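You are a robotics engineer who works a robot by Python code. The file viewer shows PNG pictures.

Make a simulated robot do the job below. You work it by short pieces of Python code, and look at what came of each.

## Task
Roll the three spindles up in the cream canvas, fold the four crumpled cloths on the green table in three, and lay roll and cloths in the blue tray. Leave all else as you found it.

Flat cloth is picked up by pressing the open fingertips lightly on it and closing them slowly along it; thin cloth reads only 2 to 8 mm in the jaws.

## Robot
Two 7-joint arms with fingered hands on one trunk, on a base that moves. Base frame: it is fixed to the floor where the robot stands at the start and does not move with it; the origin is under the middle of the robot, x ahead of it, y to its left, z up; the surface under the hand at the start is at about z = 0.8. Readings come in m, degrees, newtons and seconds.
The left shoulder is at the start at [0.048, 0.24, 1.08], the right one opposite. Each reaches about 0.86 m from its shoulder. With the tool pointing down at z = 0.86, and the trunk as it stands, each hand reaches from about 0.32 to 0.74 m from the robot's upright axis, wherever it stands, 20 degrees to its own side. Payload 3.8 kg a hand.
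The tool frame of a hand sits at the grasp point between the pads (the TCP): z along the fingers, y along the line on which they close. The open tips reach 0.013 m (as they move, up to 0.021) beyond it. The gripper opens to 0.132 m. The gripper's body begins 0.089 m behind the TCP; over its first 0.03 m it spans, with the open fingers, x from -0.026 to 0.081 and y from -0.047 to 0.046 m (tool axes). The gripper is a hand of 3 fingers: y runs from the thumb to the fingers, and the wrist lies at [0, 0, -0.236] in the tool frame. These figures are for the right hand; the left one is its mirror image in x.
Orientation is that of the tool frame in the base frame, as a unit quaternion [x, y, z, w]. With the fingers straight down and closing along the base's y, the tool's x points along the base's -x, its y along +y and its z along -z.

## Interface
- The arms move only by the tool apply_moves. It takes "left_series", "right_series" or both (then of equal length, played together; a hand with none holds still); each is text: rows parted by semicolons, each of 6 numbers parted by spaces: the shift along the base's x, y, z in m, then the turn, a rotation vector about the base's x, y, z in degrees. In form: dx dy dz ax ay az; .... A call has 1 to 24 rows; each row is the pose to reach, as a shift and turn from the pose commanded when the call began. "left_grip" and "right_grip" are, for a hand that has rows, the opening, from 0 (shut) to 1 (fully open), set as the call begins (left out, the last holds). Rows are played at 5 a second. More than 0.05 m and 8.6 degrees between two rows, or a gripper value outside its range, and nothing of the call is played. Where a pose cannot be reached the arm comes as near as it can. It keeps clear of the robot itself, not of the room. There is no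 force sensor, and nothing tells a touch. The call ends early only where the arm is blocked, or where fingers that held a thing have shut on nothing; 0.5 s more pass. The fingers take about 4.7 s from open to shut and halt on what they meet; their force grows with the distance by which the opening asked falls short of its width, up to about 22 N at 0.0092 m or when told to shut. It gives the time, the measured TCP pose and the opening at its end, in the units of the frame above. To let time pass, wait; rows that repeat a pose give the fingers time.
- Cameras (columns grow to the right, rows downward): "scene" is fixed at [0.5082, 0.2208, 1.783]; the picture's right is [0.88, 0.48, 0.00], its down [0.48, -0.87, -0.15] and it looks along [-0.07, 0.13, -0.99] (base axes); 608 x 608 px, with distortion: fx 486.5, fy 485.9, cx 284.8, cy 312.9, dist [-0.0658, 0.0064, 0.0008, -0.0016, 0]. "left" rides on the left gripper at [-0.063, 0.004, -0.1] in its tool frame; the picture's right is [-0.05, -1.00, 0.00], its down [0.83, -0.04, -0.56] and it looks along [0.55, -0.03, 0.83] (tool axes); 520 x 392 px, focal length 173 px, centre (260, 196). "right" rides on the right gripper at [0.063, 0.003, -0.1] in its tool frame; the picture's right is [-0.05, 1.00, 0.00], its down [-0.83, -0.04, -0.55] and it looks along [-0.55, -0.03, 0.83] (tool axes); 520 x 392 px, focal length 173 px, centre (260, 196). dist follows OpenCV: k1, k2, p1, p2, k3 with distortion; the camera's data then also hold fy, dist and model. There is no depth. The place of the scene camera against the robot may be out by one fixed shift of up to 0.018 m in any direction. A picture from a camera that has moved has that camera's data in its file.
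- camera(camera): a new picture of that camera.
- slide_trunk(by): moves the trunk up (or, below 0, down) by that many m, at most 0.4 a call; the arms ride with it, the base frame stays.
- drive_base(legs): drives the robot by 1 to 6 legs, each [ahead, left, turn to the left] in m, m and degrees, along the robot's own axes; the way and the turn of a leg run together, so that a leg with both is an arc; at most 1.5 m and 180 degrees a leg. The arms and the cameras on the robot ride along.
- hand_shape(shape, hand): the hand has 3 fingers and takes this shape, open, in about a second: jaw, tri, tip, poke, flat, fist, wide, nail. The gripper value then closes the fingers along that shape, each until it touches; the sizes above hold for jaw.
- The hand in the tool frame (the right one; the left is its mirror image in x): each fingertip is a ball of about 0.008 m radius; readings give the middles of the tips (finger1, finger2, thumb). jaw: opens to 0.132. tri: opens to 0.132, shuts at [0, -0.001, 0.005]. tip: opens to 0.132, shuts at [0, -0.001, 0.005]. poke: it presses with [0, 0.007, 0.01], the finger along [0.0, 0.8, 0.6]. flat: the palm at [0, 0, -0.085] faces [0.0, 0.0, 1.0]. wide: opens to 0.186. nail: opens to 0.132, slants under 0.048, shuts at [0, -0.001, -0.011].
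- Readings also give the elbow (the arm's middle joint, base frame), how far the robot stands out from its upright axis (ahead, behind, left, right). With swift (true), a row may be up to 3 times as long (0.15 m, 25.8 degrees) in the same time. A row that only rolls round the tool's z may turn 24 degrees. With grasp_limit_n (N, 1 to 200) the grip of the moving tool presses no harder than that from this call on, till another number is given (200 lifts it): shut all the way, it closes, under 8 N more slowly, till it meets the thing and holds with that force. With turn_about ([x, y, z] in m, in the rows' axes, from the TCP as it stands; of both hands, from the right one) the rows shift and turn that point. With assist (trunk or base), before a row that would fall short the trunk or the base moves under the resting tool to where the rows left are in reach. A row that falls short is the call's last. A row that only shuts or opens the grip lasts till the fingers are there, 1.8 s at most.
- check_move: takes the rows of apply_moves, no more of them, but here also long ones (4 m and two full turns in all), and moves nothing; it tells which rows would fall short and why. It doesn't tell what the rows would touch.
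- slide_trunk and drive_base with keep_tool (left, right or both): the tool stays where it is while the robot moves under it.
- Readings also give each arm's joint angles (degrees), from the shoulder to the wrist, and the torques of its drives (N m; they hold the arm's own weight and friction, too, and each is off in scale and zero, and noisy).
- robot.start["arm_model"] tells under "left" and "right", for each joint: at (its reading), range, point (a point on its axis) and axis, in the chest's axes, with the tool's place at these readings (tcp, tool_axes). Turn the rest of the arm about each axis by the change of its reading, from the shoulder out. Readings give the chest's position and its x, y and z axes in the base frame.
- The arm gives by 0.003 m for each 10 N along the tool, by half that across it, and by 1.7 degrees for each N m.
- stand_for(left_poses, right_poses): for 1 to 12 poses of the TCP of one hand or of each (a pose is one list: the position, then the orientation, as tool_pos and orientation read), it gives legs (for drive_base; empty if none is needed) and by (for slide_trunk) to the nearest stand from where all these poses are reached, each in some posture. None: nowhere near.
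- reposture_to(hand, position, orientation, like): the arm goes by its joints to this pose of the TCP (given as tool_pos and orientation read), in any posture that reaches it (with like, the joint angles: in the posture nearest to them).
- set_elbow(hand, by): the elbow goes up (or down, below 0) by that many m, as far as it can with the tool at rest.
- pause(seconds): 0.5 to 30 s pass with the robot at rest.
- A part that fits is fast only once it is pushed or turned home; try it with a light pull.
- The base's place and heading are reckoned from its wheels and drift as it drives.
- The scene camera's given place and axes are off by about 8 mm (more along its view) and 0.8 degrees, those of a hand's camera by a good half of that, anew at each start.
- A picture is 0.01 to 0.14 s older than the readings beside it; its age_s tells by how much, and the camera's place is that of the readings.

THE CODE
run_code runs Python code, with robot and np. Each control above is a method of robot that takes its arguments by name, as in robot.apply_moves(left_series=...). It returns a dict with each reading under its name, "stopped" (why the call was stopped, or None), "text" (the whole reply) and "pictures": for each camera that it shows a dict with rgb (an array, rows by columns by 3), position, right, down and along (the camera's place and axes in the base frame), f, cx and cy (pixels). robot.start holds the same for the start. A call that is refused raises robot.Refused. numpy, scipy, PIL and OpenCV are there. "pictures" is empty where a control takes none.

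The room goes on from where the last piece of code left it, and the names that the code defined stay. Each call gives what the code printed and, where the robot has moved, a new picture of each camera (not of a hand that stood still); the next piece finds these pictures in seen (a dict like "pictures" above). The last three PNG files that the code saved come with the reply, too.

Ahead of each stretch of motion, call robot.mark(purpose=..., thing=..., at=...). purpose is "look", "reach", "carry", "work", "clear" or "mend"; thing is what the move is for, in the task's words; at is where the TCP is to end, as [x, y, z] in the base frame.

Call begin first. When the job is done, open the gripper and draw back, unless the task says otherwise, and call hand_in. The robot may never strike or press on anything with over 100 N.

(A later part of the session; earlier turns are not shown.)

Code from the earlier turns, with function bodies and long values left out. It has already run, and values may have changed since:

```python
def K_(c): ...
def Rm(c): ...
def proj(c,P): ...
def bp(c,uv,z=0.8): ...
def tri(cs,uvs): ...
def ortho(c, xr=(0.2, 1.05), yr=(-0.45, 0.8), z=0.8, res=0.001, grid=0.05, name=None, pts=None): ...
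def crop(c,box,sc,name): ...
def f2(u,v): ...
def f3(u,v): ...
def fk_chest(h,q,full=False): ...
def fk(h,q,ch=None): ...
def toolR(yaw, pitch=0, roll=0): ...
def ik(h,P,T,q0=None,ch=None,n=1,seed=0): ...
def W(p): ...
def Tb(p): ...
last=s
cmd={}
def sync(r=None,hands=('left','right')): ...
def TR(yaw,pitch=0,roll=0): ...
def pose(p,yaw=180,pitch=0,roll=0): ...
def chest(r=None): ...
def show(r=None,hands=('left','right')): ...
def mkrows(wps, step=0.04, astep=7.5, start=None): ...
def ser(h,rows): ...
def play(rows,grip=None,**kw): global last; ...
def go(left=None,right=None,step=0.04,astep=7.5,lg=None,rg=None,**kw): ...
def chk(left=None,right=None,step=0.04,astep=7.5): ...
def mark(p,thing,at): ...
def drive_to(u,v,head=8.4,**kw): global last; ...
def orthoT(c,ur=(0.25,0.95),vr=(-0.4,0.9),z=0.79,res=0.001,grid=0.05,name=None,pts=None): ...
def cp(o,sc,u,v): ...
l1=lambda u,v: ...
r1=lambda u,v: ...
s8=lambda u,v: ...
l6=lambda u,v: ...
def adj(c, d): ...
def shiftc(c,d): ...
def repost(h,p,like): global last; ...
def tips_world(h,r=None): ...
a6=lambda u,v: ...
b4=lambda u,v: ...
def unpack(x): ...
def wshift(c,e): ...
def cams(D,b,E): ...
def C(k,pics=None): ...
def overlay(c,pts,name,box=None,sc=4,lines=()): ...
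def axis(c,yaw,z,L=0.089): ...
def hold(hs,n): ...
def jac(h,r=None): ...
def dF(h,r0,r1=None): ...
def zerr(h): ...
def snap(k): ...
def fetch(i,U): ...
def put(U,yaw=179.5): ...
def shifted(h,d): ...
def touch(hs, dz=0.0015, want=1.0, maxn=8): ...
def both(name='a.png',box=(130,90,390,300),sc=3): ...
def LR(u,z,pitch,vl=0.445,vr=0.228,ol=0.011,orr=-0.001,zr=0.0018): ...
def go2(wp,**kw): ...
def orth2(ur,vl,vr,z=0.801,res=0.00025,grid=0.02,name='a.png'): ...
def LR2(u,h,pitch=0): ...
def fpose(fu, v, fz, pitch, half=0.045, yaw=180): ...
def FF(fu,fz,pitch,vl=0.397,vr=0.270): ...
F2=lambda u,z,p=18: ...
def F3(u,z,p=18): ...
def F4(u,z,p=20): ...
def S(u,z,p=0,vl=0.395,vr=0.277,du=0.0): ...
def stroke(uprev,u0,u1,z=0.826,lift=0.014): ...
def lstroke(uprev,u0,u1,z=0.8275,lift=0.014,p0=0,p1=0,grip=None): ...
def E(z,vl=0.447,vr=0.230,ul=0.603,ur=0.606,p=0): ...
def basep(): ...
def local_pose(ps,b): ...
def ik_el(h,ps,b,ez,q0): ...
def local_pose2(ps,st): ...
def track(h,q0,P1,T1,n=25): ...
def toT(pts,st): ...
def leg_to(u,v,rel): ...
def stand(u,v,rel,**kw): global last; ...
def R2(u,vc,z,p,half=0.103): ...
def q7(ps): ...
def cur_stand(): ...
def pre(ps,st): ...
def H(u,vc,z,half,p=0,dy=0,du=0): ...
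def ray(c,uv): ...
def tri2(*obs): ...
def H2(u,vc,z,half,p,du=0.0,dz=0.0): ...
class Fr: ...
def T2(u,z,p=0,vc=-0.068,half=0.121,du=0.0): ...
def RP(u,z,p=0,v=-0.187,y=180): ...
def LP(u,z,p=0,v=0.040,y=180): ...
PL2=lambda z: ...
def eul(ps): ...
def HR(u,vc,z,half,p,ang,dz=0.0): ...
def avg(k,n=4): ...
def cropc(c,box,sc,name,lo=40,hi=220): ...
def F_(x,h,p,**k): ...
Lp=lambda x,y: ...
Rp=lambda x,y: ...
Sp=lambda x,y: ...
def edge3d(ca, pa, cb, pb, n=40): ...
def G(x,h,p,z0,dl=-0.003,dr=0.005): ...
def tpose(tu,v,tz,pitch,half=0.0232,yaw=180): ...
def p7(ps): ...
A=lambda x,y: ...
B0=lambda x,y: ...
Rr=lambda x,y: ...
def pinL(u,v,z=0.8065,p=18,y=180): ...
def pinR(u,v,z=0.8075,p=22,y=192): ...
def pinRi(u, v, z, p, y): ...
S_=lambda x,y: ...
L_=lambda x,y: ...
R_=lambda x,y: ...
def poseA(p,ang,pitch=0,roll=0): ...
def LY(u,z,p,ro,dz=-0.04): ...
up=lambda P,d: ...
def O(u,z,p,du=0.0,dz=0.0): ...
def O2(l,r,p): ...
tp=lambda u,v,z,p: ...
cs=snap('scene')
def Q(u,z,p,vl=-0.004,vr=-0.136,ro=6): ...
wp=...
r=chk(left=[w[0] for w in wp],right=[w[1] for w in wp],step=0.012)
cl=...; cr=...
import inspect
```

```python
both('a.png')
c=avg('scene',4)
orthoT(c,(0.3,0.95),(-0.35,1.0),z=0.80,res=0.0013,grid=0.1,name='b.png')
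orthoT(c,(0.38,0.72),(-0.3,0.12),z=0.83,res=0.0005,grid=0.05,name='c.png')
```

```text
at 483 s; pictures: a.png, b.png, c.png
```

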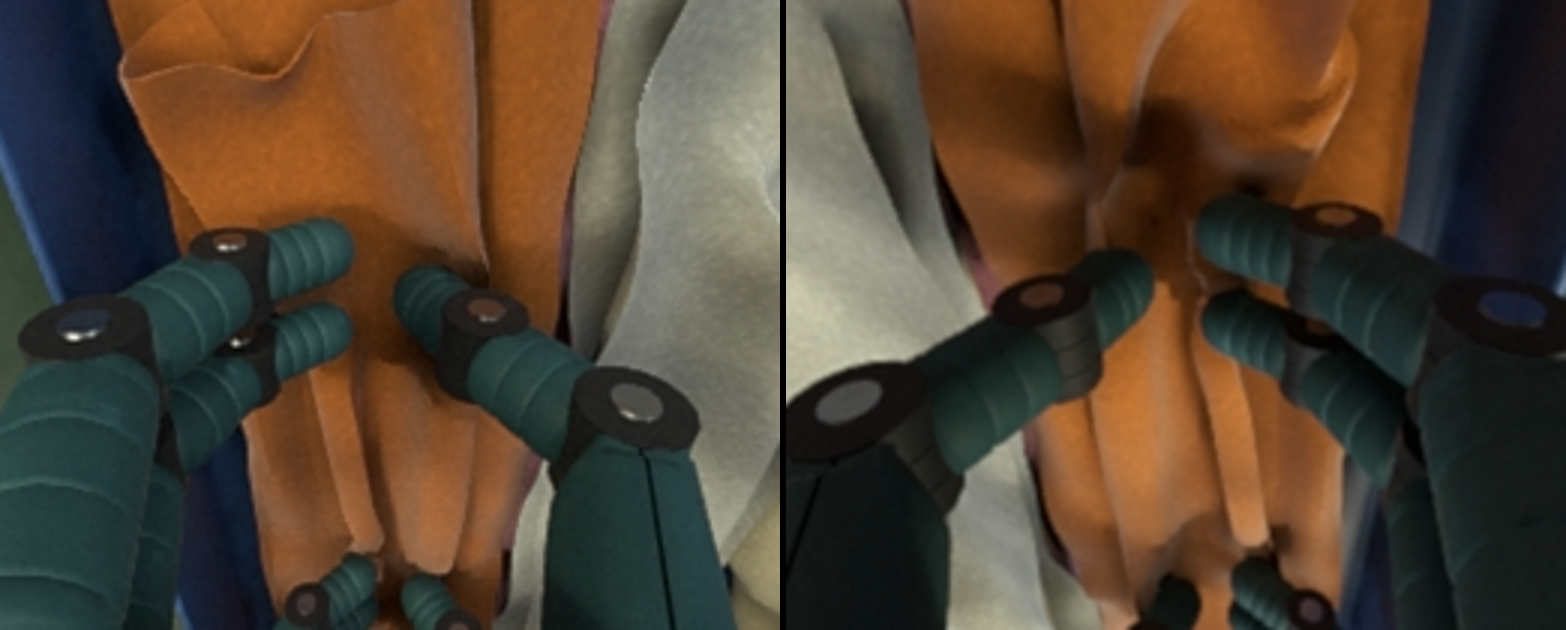

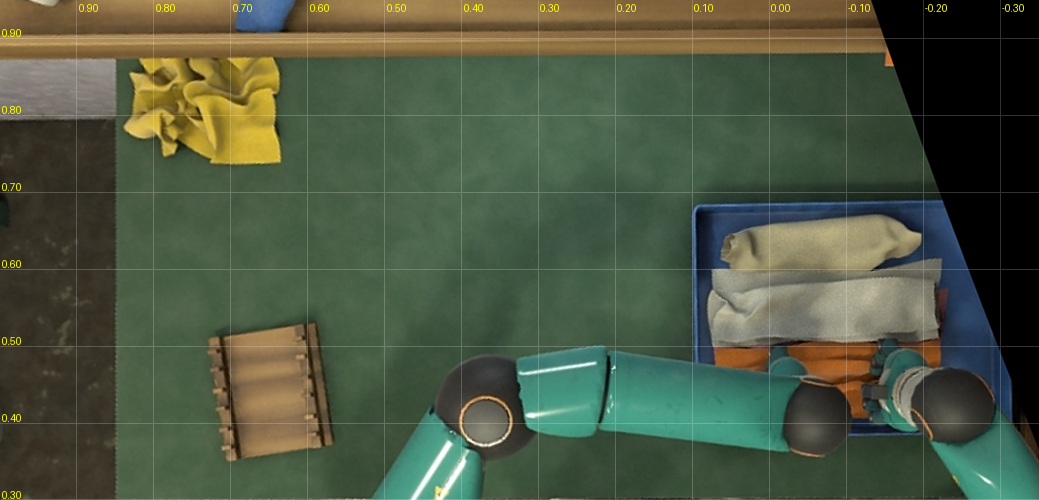

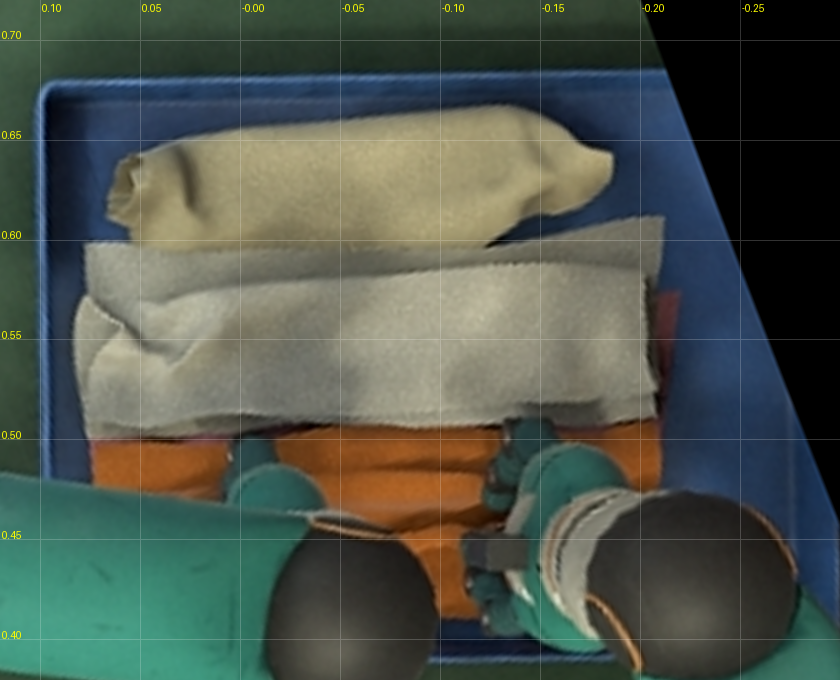

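```python
mark('work','orange cloth',W([0.457,-0.07,0.826]))
L0,R0=cmd['left'],cmd['right']
def sh(P,du=0,dv=0,dz=0): return (P[0]+W([du,dv,dz])-W([0,0,0]),P[1])
rowsL=[sh(L0,-0.001*i,0,-0.0012-0.0002*i) for i in range(1,5)]+[sh(L0,-0.004,0,-0.002)]*2
rowsR=[sh(R0,-0.001*i,0,-0.0002*i) for i in range(1,5)]+[sh(R0,-0.004,0,-0.0008)]*2
play({'left':rowsL,'right':rowsR},{'left':0.30,'right':0.30})
show(); both('a.png')
```

```text
t 484.5 stopped None base [-0.0147, 0.2674, -11.7] chest [0.0215, 0.258, 1.0779]
left uvz [ 0.4566 -0.0034  0.8248] err mm [-0.4  0.6 -0.2] deg [0. 0. 0.] open 0.0392 q [121.2, 20.8, -86.3, 73.9, -84.4, 80.6, 98.6]
   tips [[-0.012, 0.0274, 0.005], [0.0121, 0.0273, 0.0051], [-0.0002, -0.0289, 0.0036]] tq [16.38, 3.42, 6.24, -0.26, 0.3, -0.1, 0.04]
right uvz [ 0.4575 -0.1362  0.828 ] err mm [-0.5 -0.2  0.3] deg [0.1 0.1 0.2] open 0.0278 q [113.2, 70.1, -90.3, 97.5, -82.8, 74.3, 31.0]
   tips [[0.0119, 0.0155, 0.0043], [-0.0119, 0.0214, 0.0037], [-0.0003, -0.0212, 0.0028]] tq [13.08, 3.55, 7.01, -2.17, -0.17, 0.07, -0.12]
at 485 s; pictures: scene, right, left, a.png
```

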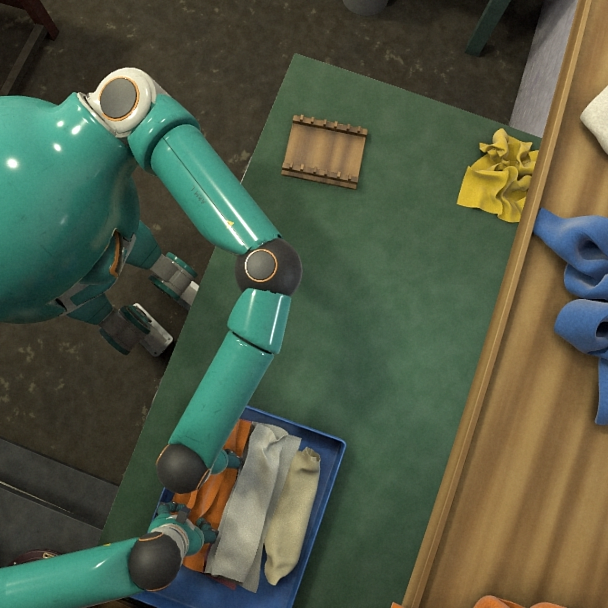

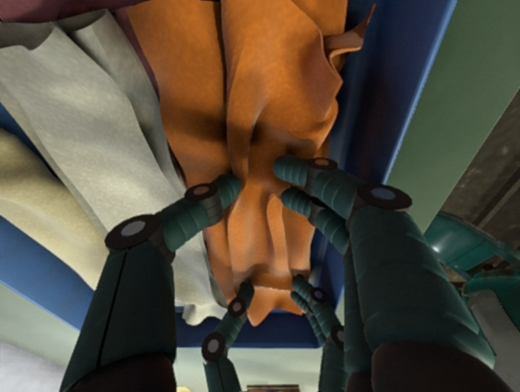

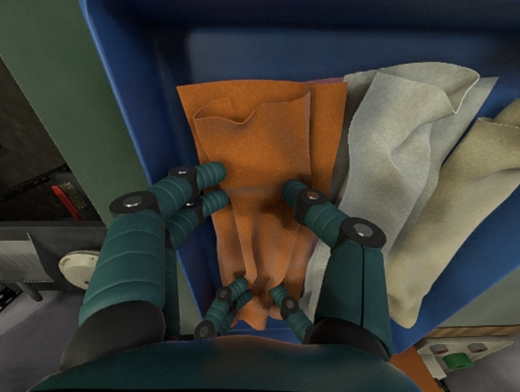

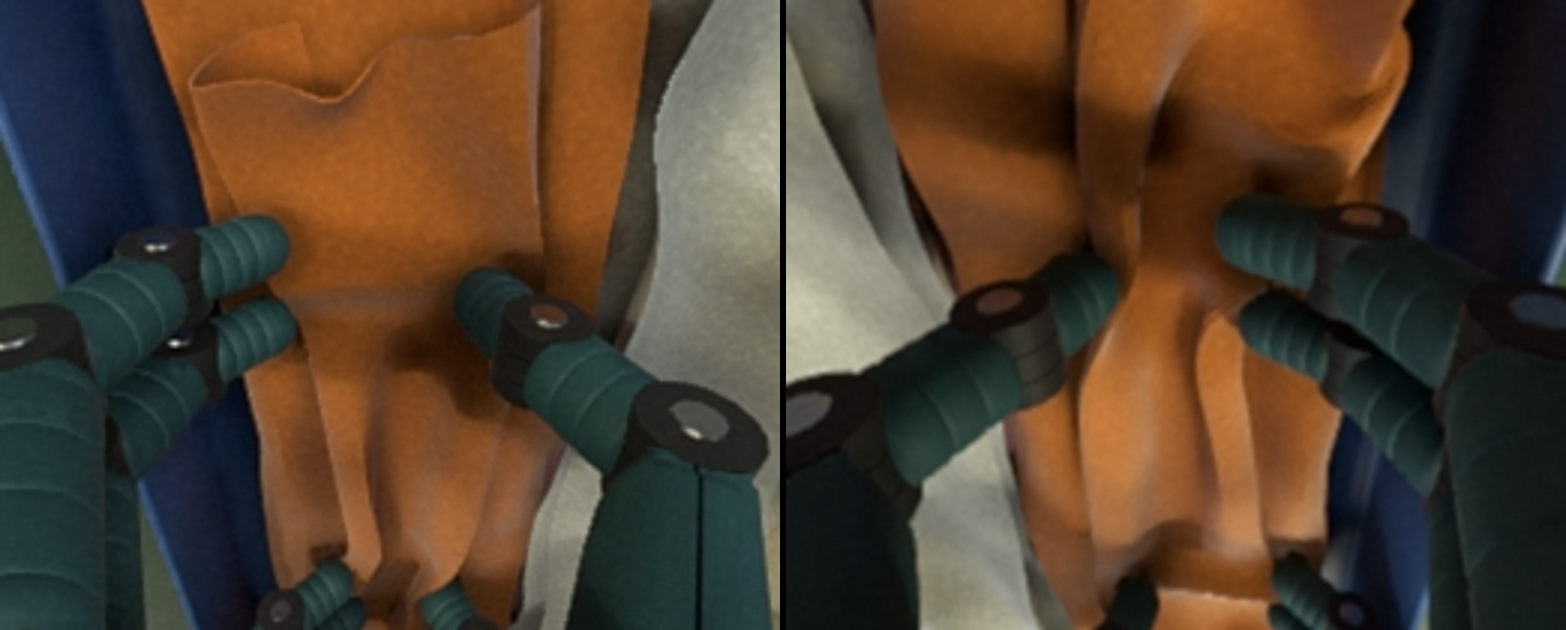

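```python
mark('clear','orange cloth',W([0.46,-0.07,0.93]))
L0,R0=cmd['left'],cmd['right']
go2([(sh(L0,0,0,0.012),sh(R0,0,0,0.012)),(sh(L0,0.005,0.01,0.05),sh(R0,0.005,0,0.05)),(pose([0.47,0.07,0.93],180,5),pose([0.47,-0.15,0.93],180,5))],step=0.03)
show()
c=avg('scene',4)
orthoT(c,(0.38,0.72),(-0.3,0.12),z=0.83,res=0.0005,grid=0.05,name='c.png')
orth2((0.38,0.62),(-0.1,0.11),(-0.25,-0.04),z=0.826,res=0.0003,grid=0.02,name='a.png')
```

```text
t 486.1 stopped None base [-0.0147, 0.2674, -11.7] chest [0.0216, 0.2577, 1.0778]
left uvz [0.4695 0.0702 0.9303] err mm [-0.5  0.2  0.3] deg [-0.1 -0.1 -0. ] open 0.04 q [128.3, 37.2, -81.3, 91.9, -79.9, 88.1, 102.1]
   tips [[-0.012, 0.0274, 0.005], [0.0119, 0.028, 0.0052], [-0.0002, -0.0289, 0.0036]] tq [15.26, 4.95, 6.23, -1.13, -0.13, -0.01, 0.07]
right uvz [ 0.4686 -0.1498  0.9303] err mm [-1.4  0.2  0.3] deg [ 0.3 -0.2 -0. ] open 0.0396 q [120.6, 73.8, -84.6, 95.1, -77.8, 83.4, 27.5]
   tips [[0.0126, 0.0281, 0.0047], [-0.0116, 0.028, 0.0056], [0.0001, -0.029, 0.0033]] tq [12.08, 2.44, 7.04, -2.48, -0.22, 0.03, -0.07]
at 486 s; pictures: scene, right, left, c.png, a.png
```

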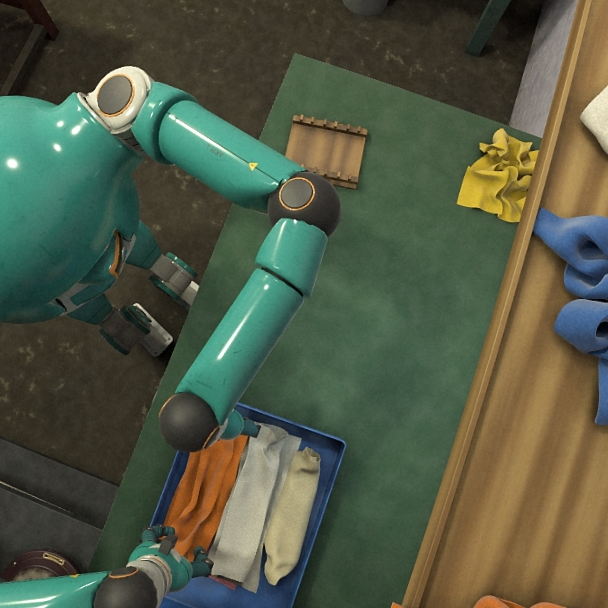

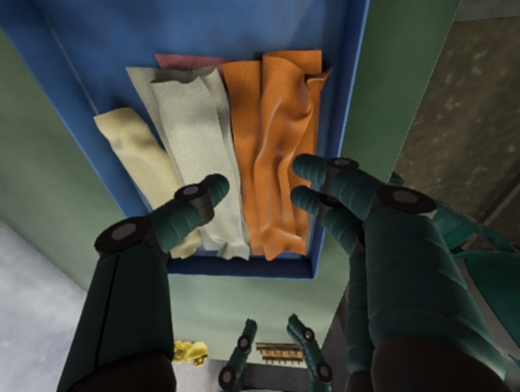

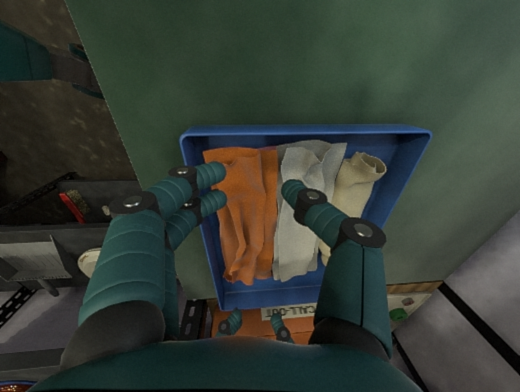

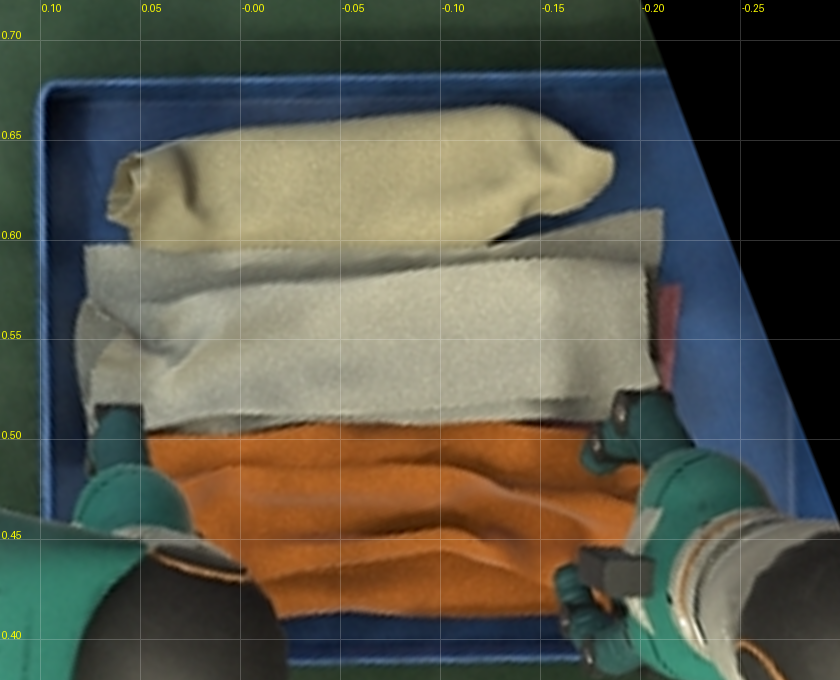

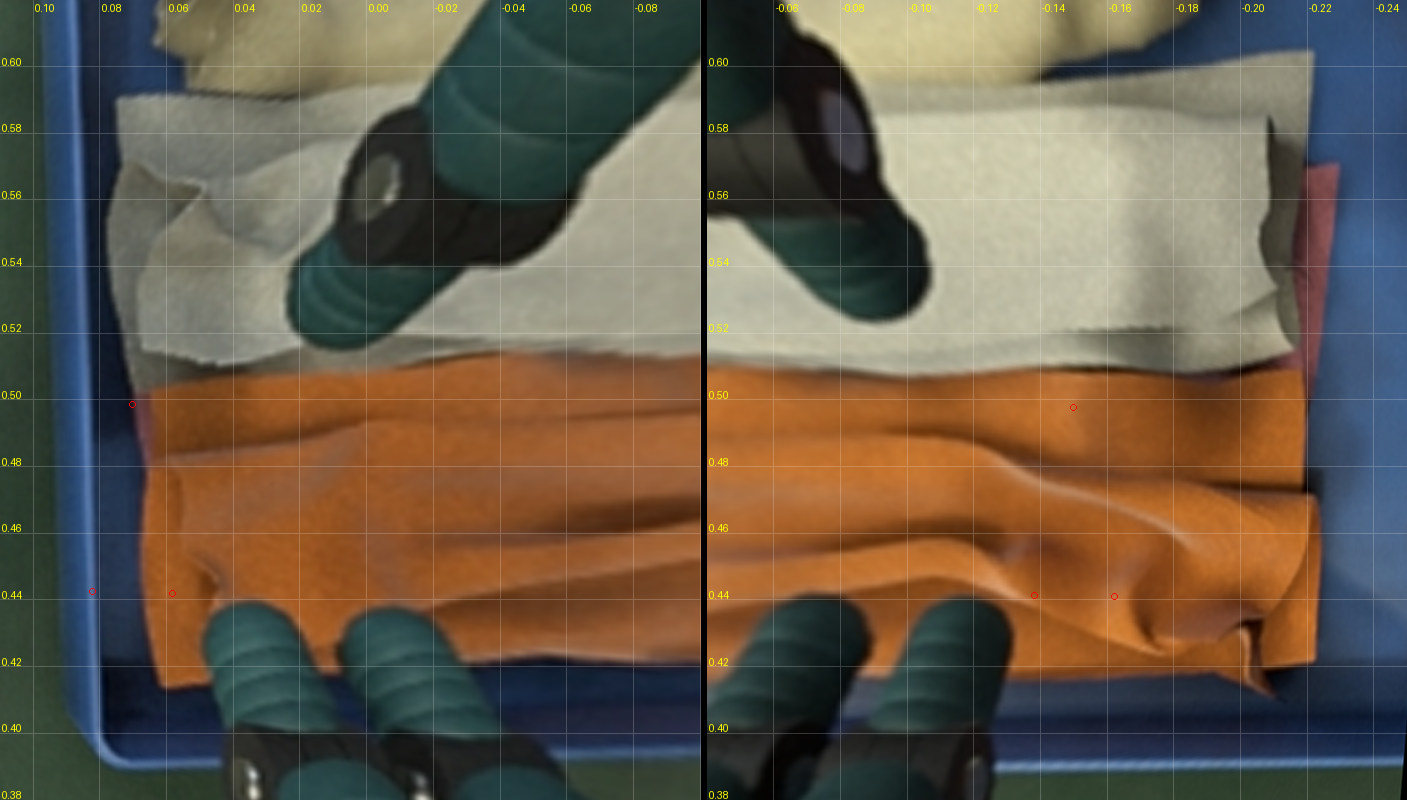

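```python
c=avg('scene',6)
orthoT(c,(0.70,0.90),(0.58,0.88),z=0.805,res=0.0003,grid=0.02,name='a.png')
orthoT(c,(-0.6,1.2),(-0.4,1.9),z=0.05,res=0.0025,grid=0.2,name='b.png')
print([k for k in last.keys()])
print(last['text'][:1500])
```

```text
['stopped', 'text', 'time_s', 'left_tool_pos', 'left_orientation', 'left_opening', 'left_shape', 'left_fingertips', 'left_joint angles', 'left_joint torques', 'left_elbow', 'right_tool_pos', 'right_orientation', 'right_opening', 'right_shape', 'right_fingertips', 'right_joint angles', 'right_joint torques', 'right_elbow', "left joints allow a turn about the tool's z of", "right joints allow a turn about the tool's z of", 'trunk travel left (down, up)', 'robot x, y, heading', 'stands out', 'chest position', 'chest axes', 'pictures']
time_s: 486.1
left_tool_pos: [0.4542, 0.138, 0.9303]
left_orientation: [0.756, -0.653, 0.03, -0.033]
left_opening: 0.04
left_shape: jaw
left_fingertips: [[-0.012, 0.0274, 0.005], [0.0119, 0.028, 0.0052], [-0.0002, -0.0289, 0.0036]]
left_joint angles: [128.3, 37.2, -81.3, 91.9, -79.9, 88.1, 102.1]
left_joint torques: [15.26, 4.95, 6.23, -1.13, -0.13, -0.01, 0.07]
left_elbow: [0.424, 0.4349, 1.1728]
right_tool_pos: [0.4855, -0.0797, 0.9303]
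right_orientation: [0.756, -0.653, 0.028, -0.036]
right_opening: 0.0396
right_shape: jaw
right_fingertips: [[0.0126, 0.0281, 0.0047], [-0.0116, 0.028, 0.0056], [0.0001, -0.029, 0.0033]]
right_joint angles: [120.6, 73.8, -84.6, 95.1, -77.8, 83.4, 27.5]
right_joint torques: [12.08, 2.44, 7.04, -2.48, -0.22, 0.03, -0.07]
right_elbow: [0.2061, -0.233, 1.1682]
left joints allow a turn about the tool's z of: [270.0, -70.0]
right joints allow a turn about the tool's z of: [140.0, -200.0]
trunk travel left (down, up): [-0.379, 0.103]
robot x, y, heading: [-0.0147, 0.2674, -11.7]
stands out: [0.63, 0.28, 0.32, 0.52]
chest position: [0.0216, 0.2577, 1.0778]
chest axes: [[0.8774, -0.1797, -0.4449], [0.2008, 0.9796, 0.0002], [0.4358, -0.0895, 0.8956]]
at 486 s; pictures: a.png, b.png
```

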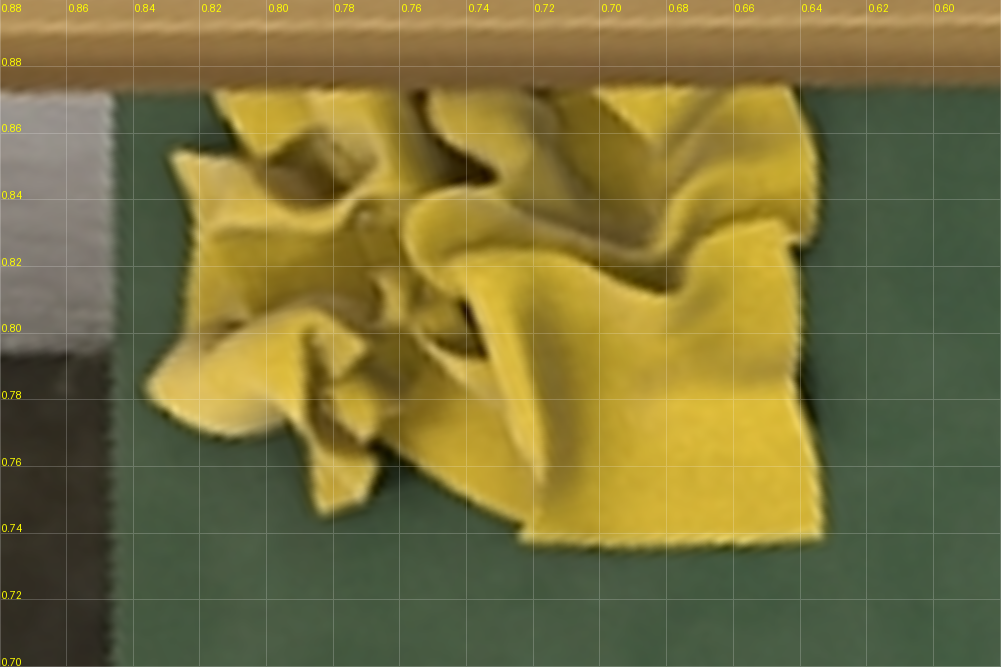

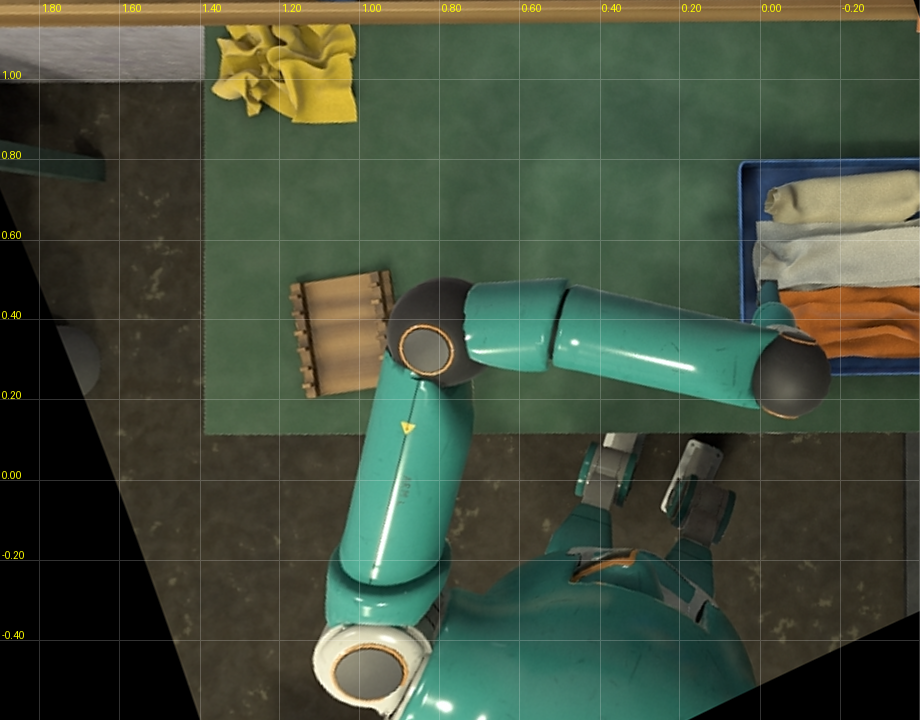

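```python
STY=(0.11,0.64,0)
aL=pose([0.68,0.775,0.90],180,22); aR=pose([0.68,0.63,0.90],180,22)
pL,pR=pre(aL,STY),pre(aR,STY)
print(Tb(pL[0]),Tb(pR[0]))
mark('reach','yellow cloth',aL[0])
go(left=[pL],right=[pR],step=0.045,astep=8,lg=0.18,rg=0.17)
r=stand(*STY)
show(); print(cur_stand())
both('a.png',box=(100,40,420,300),sc=2)
```

```text
[0.60619808 0.19757054 0.9       ] [0.55636743 0.06140187 0.9       ]
t 495.8 stopped stopped in leg 1: the robot was blocked (the scanner: something stands in the base's way); the commanded pose is now the measured one base [0.0178, 0.6293, 7.4] chest [0.0541, 0.6333, 1.0772]
left uvz [0.6802 0.7448 0.9   ] err mm [0. 0. 0.] deg [0. 0. 0.] open 0.0248 q [120.8, 64.2, -86.6, 108.8, -100.1, 74.1, 74.2]
   tips [[-0.0118, 0.0199, 0.0055], [0.0123, 0.02, 0.0046], [-0.0005, -0.021, 0.0041]] tq [14.28, 3.1, 6.48, -0.91, -0.32, -0.09, 0.03]
right uvz [0.6769 0.6001 0.9006] err mm [0. 0. 0.] deg [0. 0. 0.] open 0.0218 q [126.5, 43.4, -88.7, 96.7, -98.7, 76.3, 83.3]
   tips [[0.0111, 0.0197, 0.005], [-0.0122, 0.0193, 0.0046], [0.0007, -0.0198, 0.0041]] tq [14.27, 4.06, 6.47, -2.03, -0.44, 0.03, -0.08]
(np.float64(0.10953909740106682), np.float64(0.6199488012251976), -1.0)
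at 496 s; pictures: scene, right, left, a.png
```

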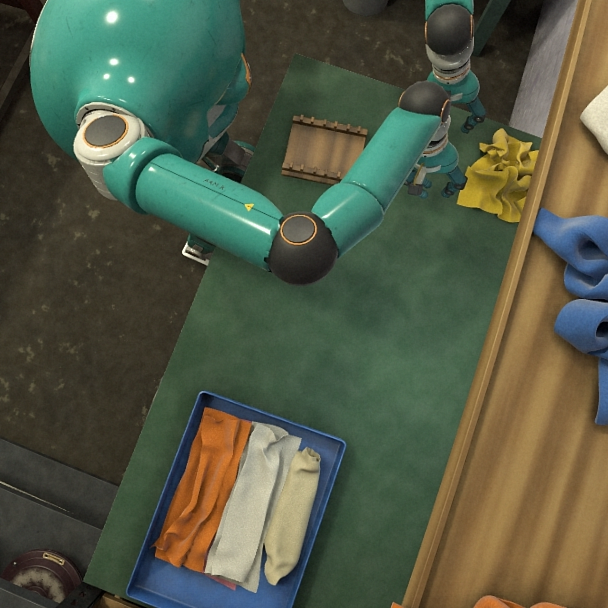

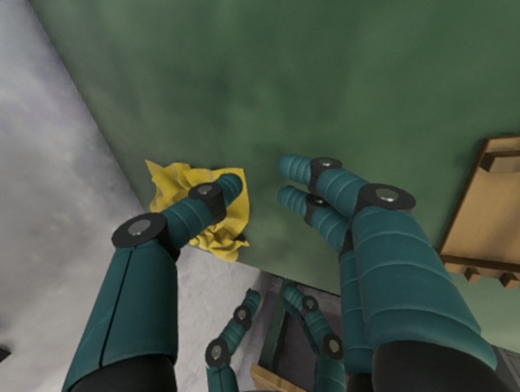

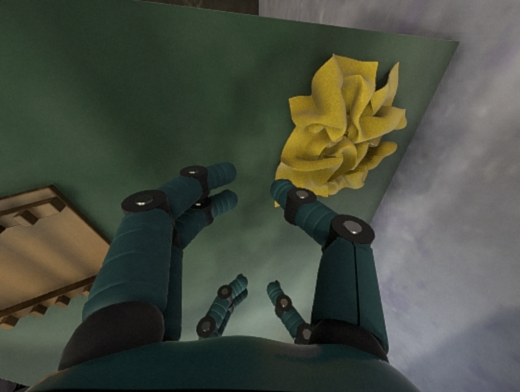

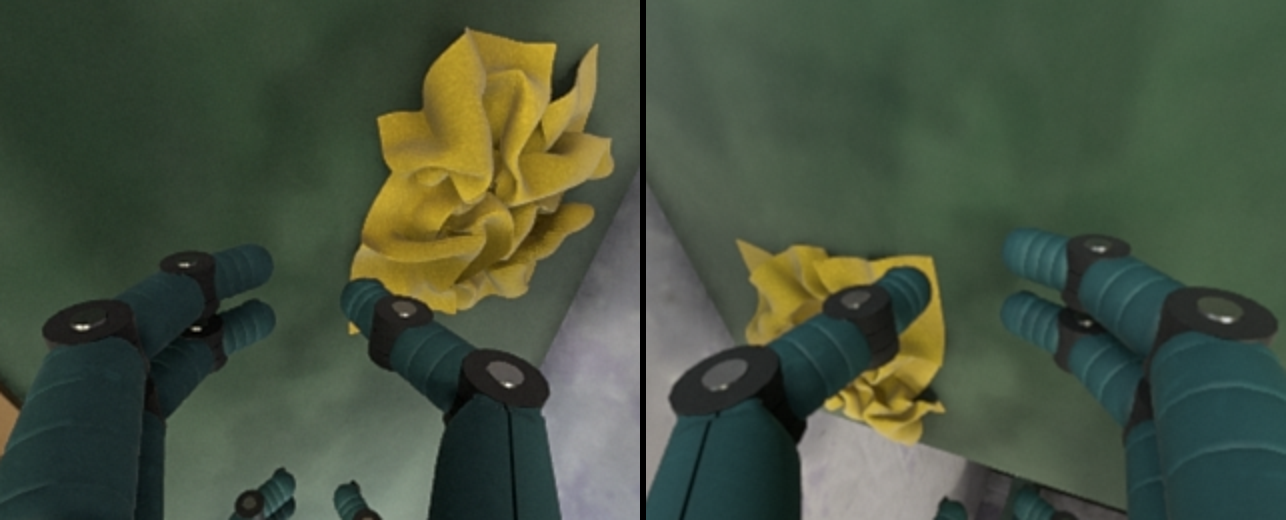

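```python
cl=avg('left',8); cr=avg('right',8)
cropc(cl,(265,45,415,215),6,'a.png',20,210)
orthoT(cl,(0.70,0.92),(0.60,0.88),z=0.803,res=0.0003,grid=0.02,name='b.png')
orthoT(cr,(0.70,0.92),(0.58,0.88),z=0.803,res=0.0003,grid=0.02,name='c.png')
```

```text
at 496 s; pictures: a.png, b.png, c.png
```

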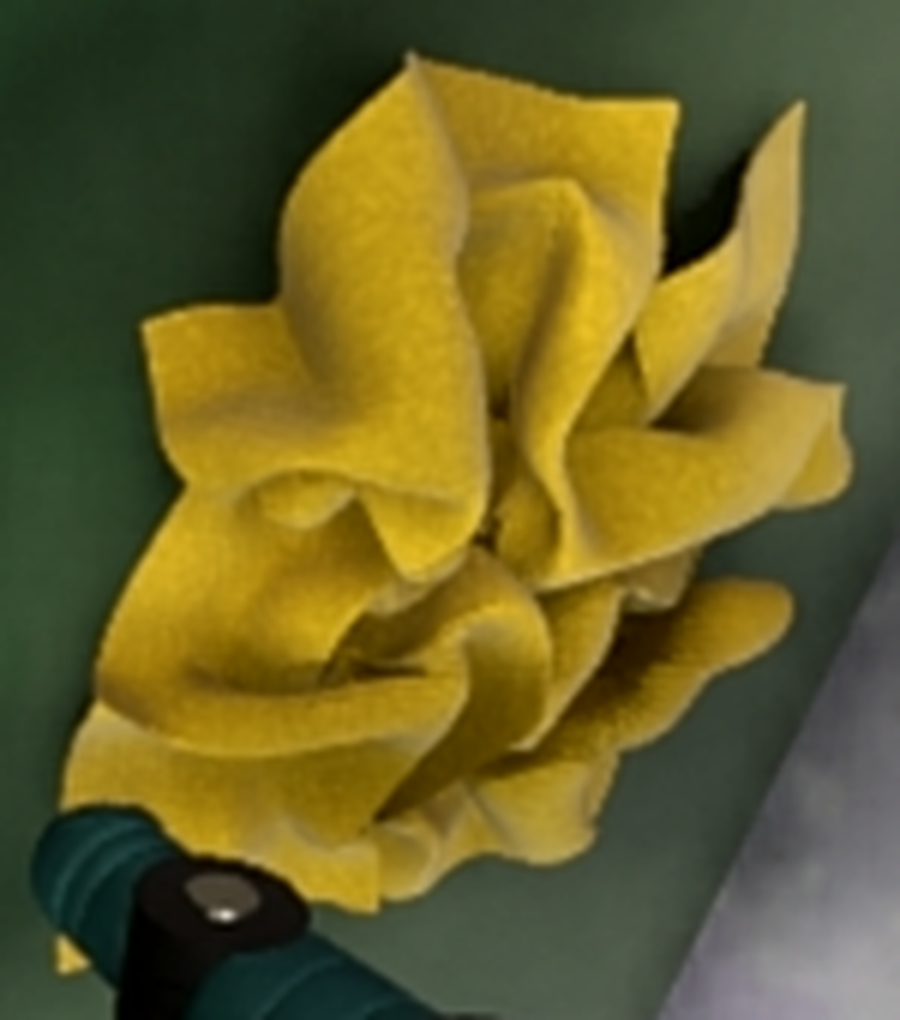

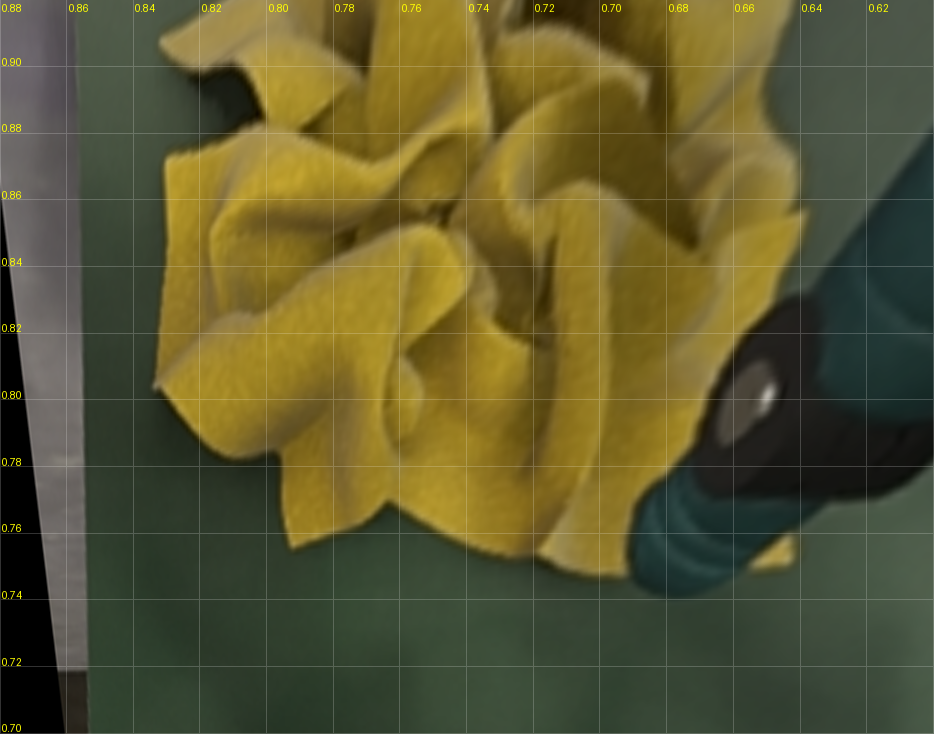

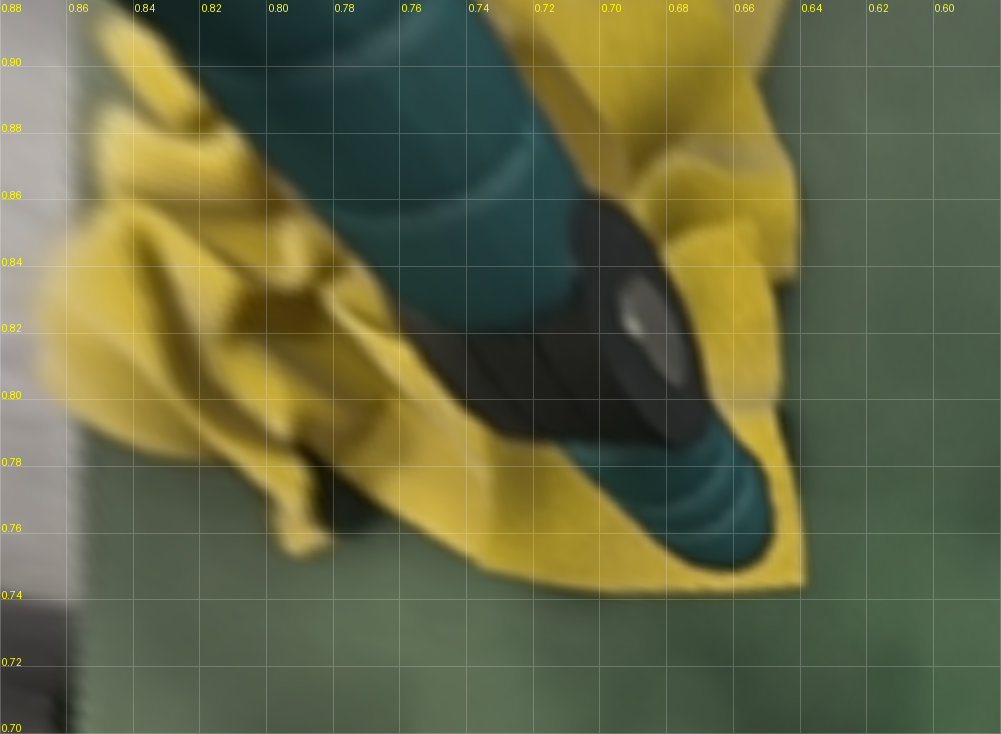

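```python
orthoT(cr,(0.33,0.60),(0.50,0.80),z=0.80,res=0.0005,grid=0.02,name='a.png')
orthoT(cl,(0.33,0.60),(0.50,0.80),z=0.80,res=0.0005,grid=0.02,name='b.png')
orthoT(avg('scene',4),(0.33,0.60),(0.50,0.80),z=0.80,res=0.0005,grid=0.02,name='c.png')
print(Tb(cl['position']),Tb(cr['position']))
```

```text
[0.64593522 0.81048429 0.99474422] [0.63685289 0.54558524 0.98498072]
at 496 s; pictures: a.png, b.png, c.png
```

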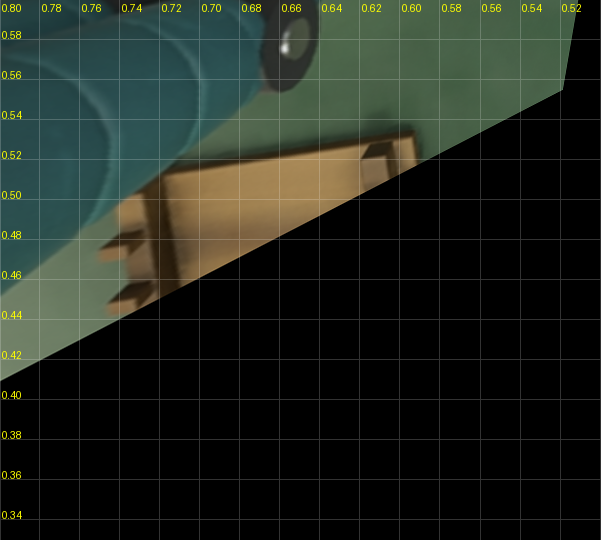

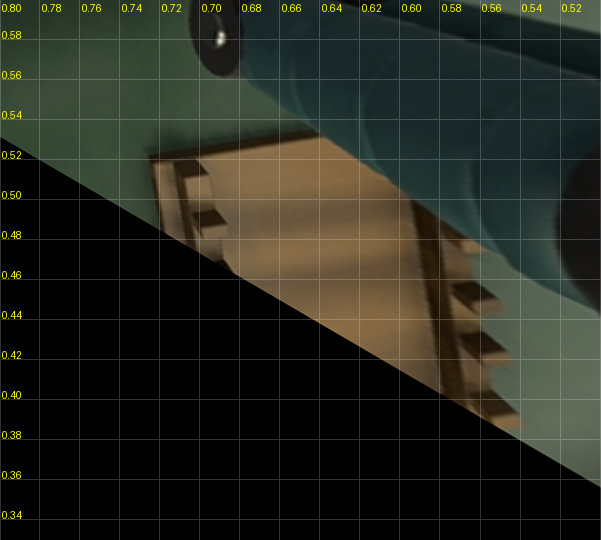

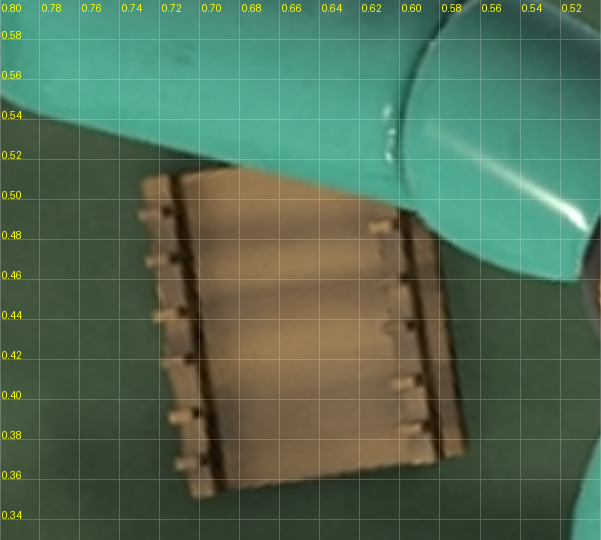

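```python
def pL_(u,v,z=0.8065,p=25,y=180): return fpose(u,v,z,p,0.0304,y)
tL=pL_(0.768,0.797,0.822); tR=pinR(0.759,0.664,0.822,22,180)
mark('reach','yellow cloth',tL[0])
wp=[(pL_(0.74,0.79,0.865),pinR(0.735,0.652,0.865,22,180)),(tL,tR)]
chk([w[0] for w in wp],[w[1] for w in wp])
go2(wp,step=[0.035,0.022],lg=0.34)
show()
orth2((0.72,0.86),(0.72,0.86),(0.60,0.74),z=0.802,res=0.0002,grid=0.02,name='a.png')
```

```text
4 rows: every row is in reach
left fingertips at the last pose, as now bent (base frame): [[0.651, 0.914, 0.827], [0.654, 0.89, 0.827], [0.689, 0.907, 0.845]]
right fingertips at the last pose, as now bent (base frame): [[0.656, 0.756, 0.822], [0.652, 0.78, 0.822], [0.689, 0.773, 0.838]]
t 497.5 stopped None base [0.0178, 0.6293, 7.4] chest [0.0539, 0.6332, 1.0771]
left uvz [0.7933 0.7973 0.8396] err mm [-0.2  0.3  0.2] deg [-0.  -0.2 -0.2] open 0.0455 q [112.8, 58.9, -89.0, 84.2, -103.4, 62.1, 57.3]
   tips [[-0.0122, 0.0301, 0.0052], [0.0132, 0.0306, 0.0046], [-0.0004, -0.0329, 0.0038]] tq [15.93, 5.24, 6.35, -0.5, -0.37, -0.27, 0.09]
right uvz [0.7746 0.6639 0.8336] err mm [-0.2 -0.1 -0.2] deg [ 0.1 -0.2  0. ] open 0.0218 q [119.9, 22.2, -89.3, 57.7, -99.3, 69.1, 64.4]
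   tips [[0.0111, 0.0197, 0.005], [-0.0122, 0.0193, 0.0046], [0.0007, -0.0198, 0.0041]] tq [17.12, 5.79, 5.76, -1.9, -0.48, -0.16, -0.08]
at 498 s; pictures: scene, right, left, a.png
```

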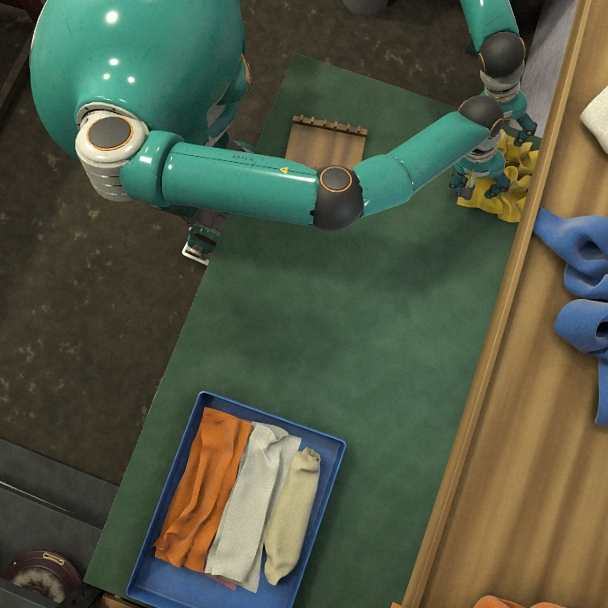

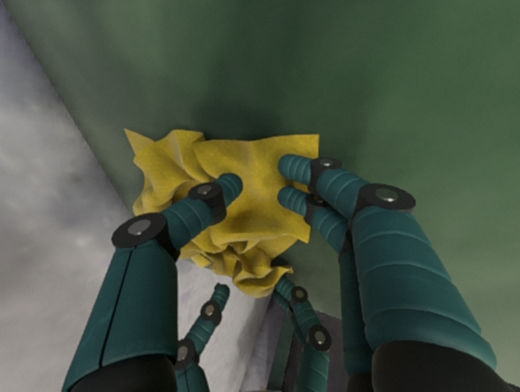

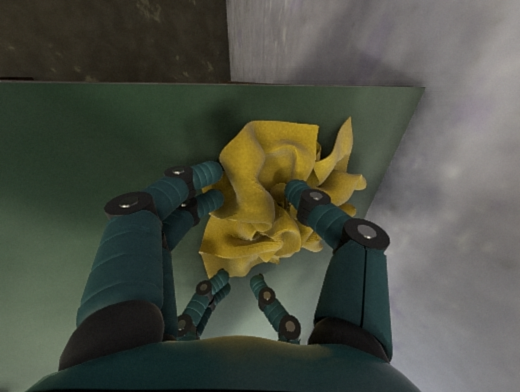

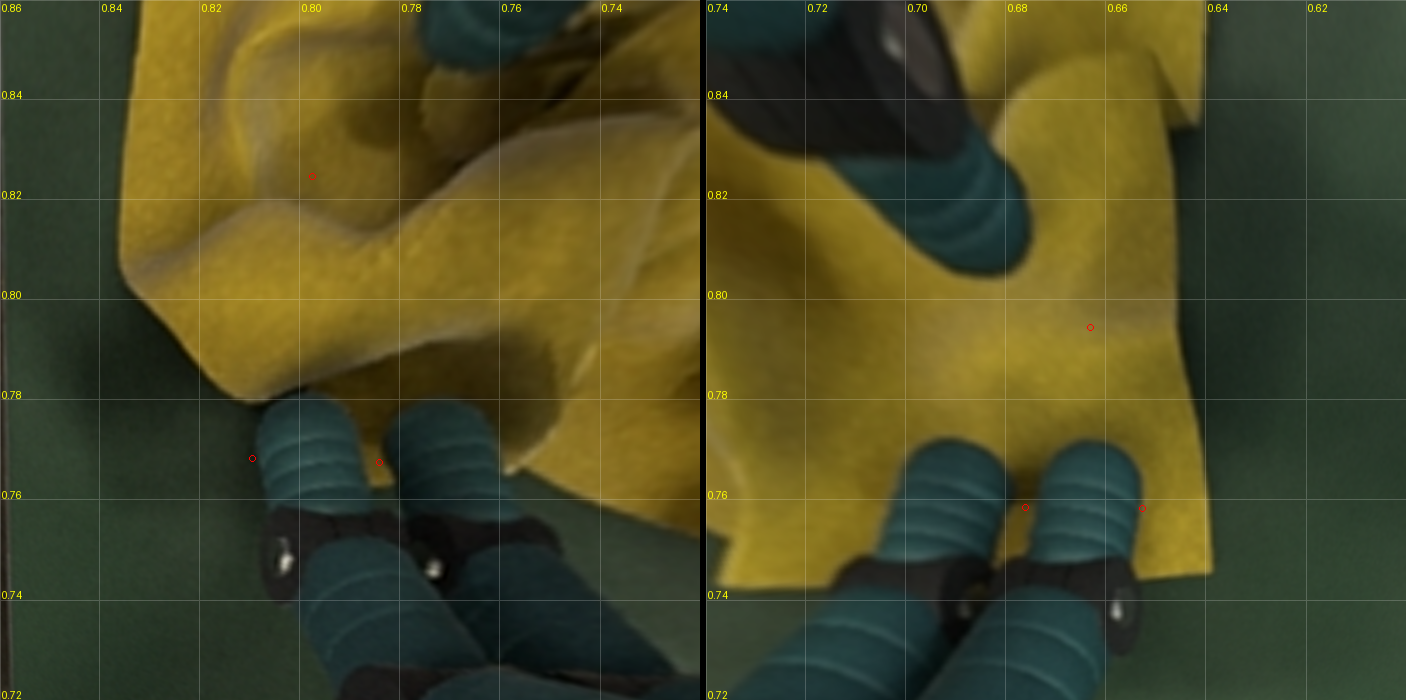

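```python
mark('work','yellow cloth',pL_(0.771,0.796)[0])
go2([(pL_(0.771,0.796,0.8075),pinR(0.760,0.664,0.8085,22,180))],step=0.006)
show(); print(zerr('left'),zerr('right'))
orth2((0.72,0.86),(0.72,0.86),(0.60,0.74),z=0.802,res=0.0002,grid=0.02,name='a.png')
```

```text
t 498.6 stopped None base [0.0178, 0.6293, 7.4] chest [0.0537, 0.6332, 1.0772]
left uvz [0.7955 0.7962 0.8258] err mm [-1.   0.2  0.9] deg [-0.  -0.2 -0.2] open 0.0451 q [111.5, 57.9, -89.2, 83.1, -104.3, 60.9, 57.4]
   tips [[-0.0122, 0.0301, 0.0052], [0.0123, 0.0292, 0.0038], [-0.0004, -0.0329, 0.0038]] tq [15.13, 4.46, 5.79, -0.56, -0.21, -0.17, 0.02]
right uvz [0.7755 0.6641 0.8215] err mm [-0.2  0.1  1.2] deg [ 0.1 -0.3  0. ] open 0.0215 q [118.8, 21.6, -89.7, 57.0, -100.0, 68.1, 64.6]
   tips [[0.012, 0.0177, 0.0049], [-0.0124, 0.0175, 0.0048], [0.0007, -0.0198, 0.0041]] tq [15.21, 4.6, 5.04, -2.22, -0.29, 0.11, -0.12]
0.9208659078994152 1.246555452263709
at 499 s; pictures: scene, right, left, a.png
```

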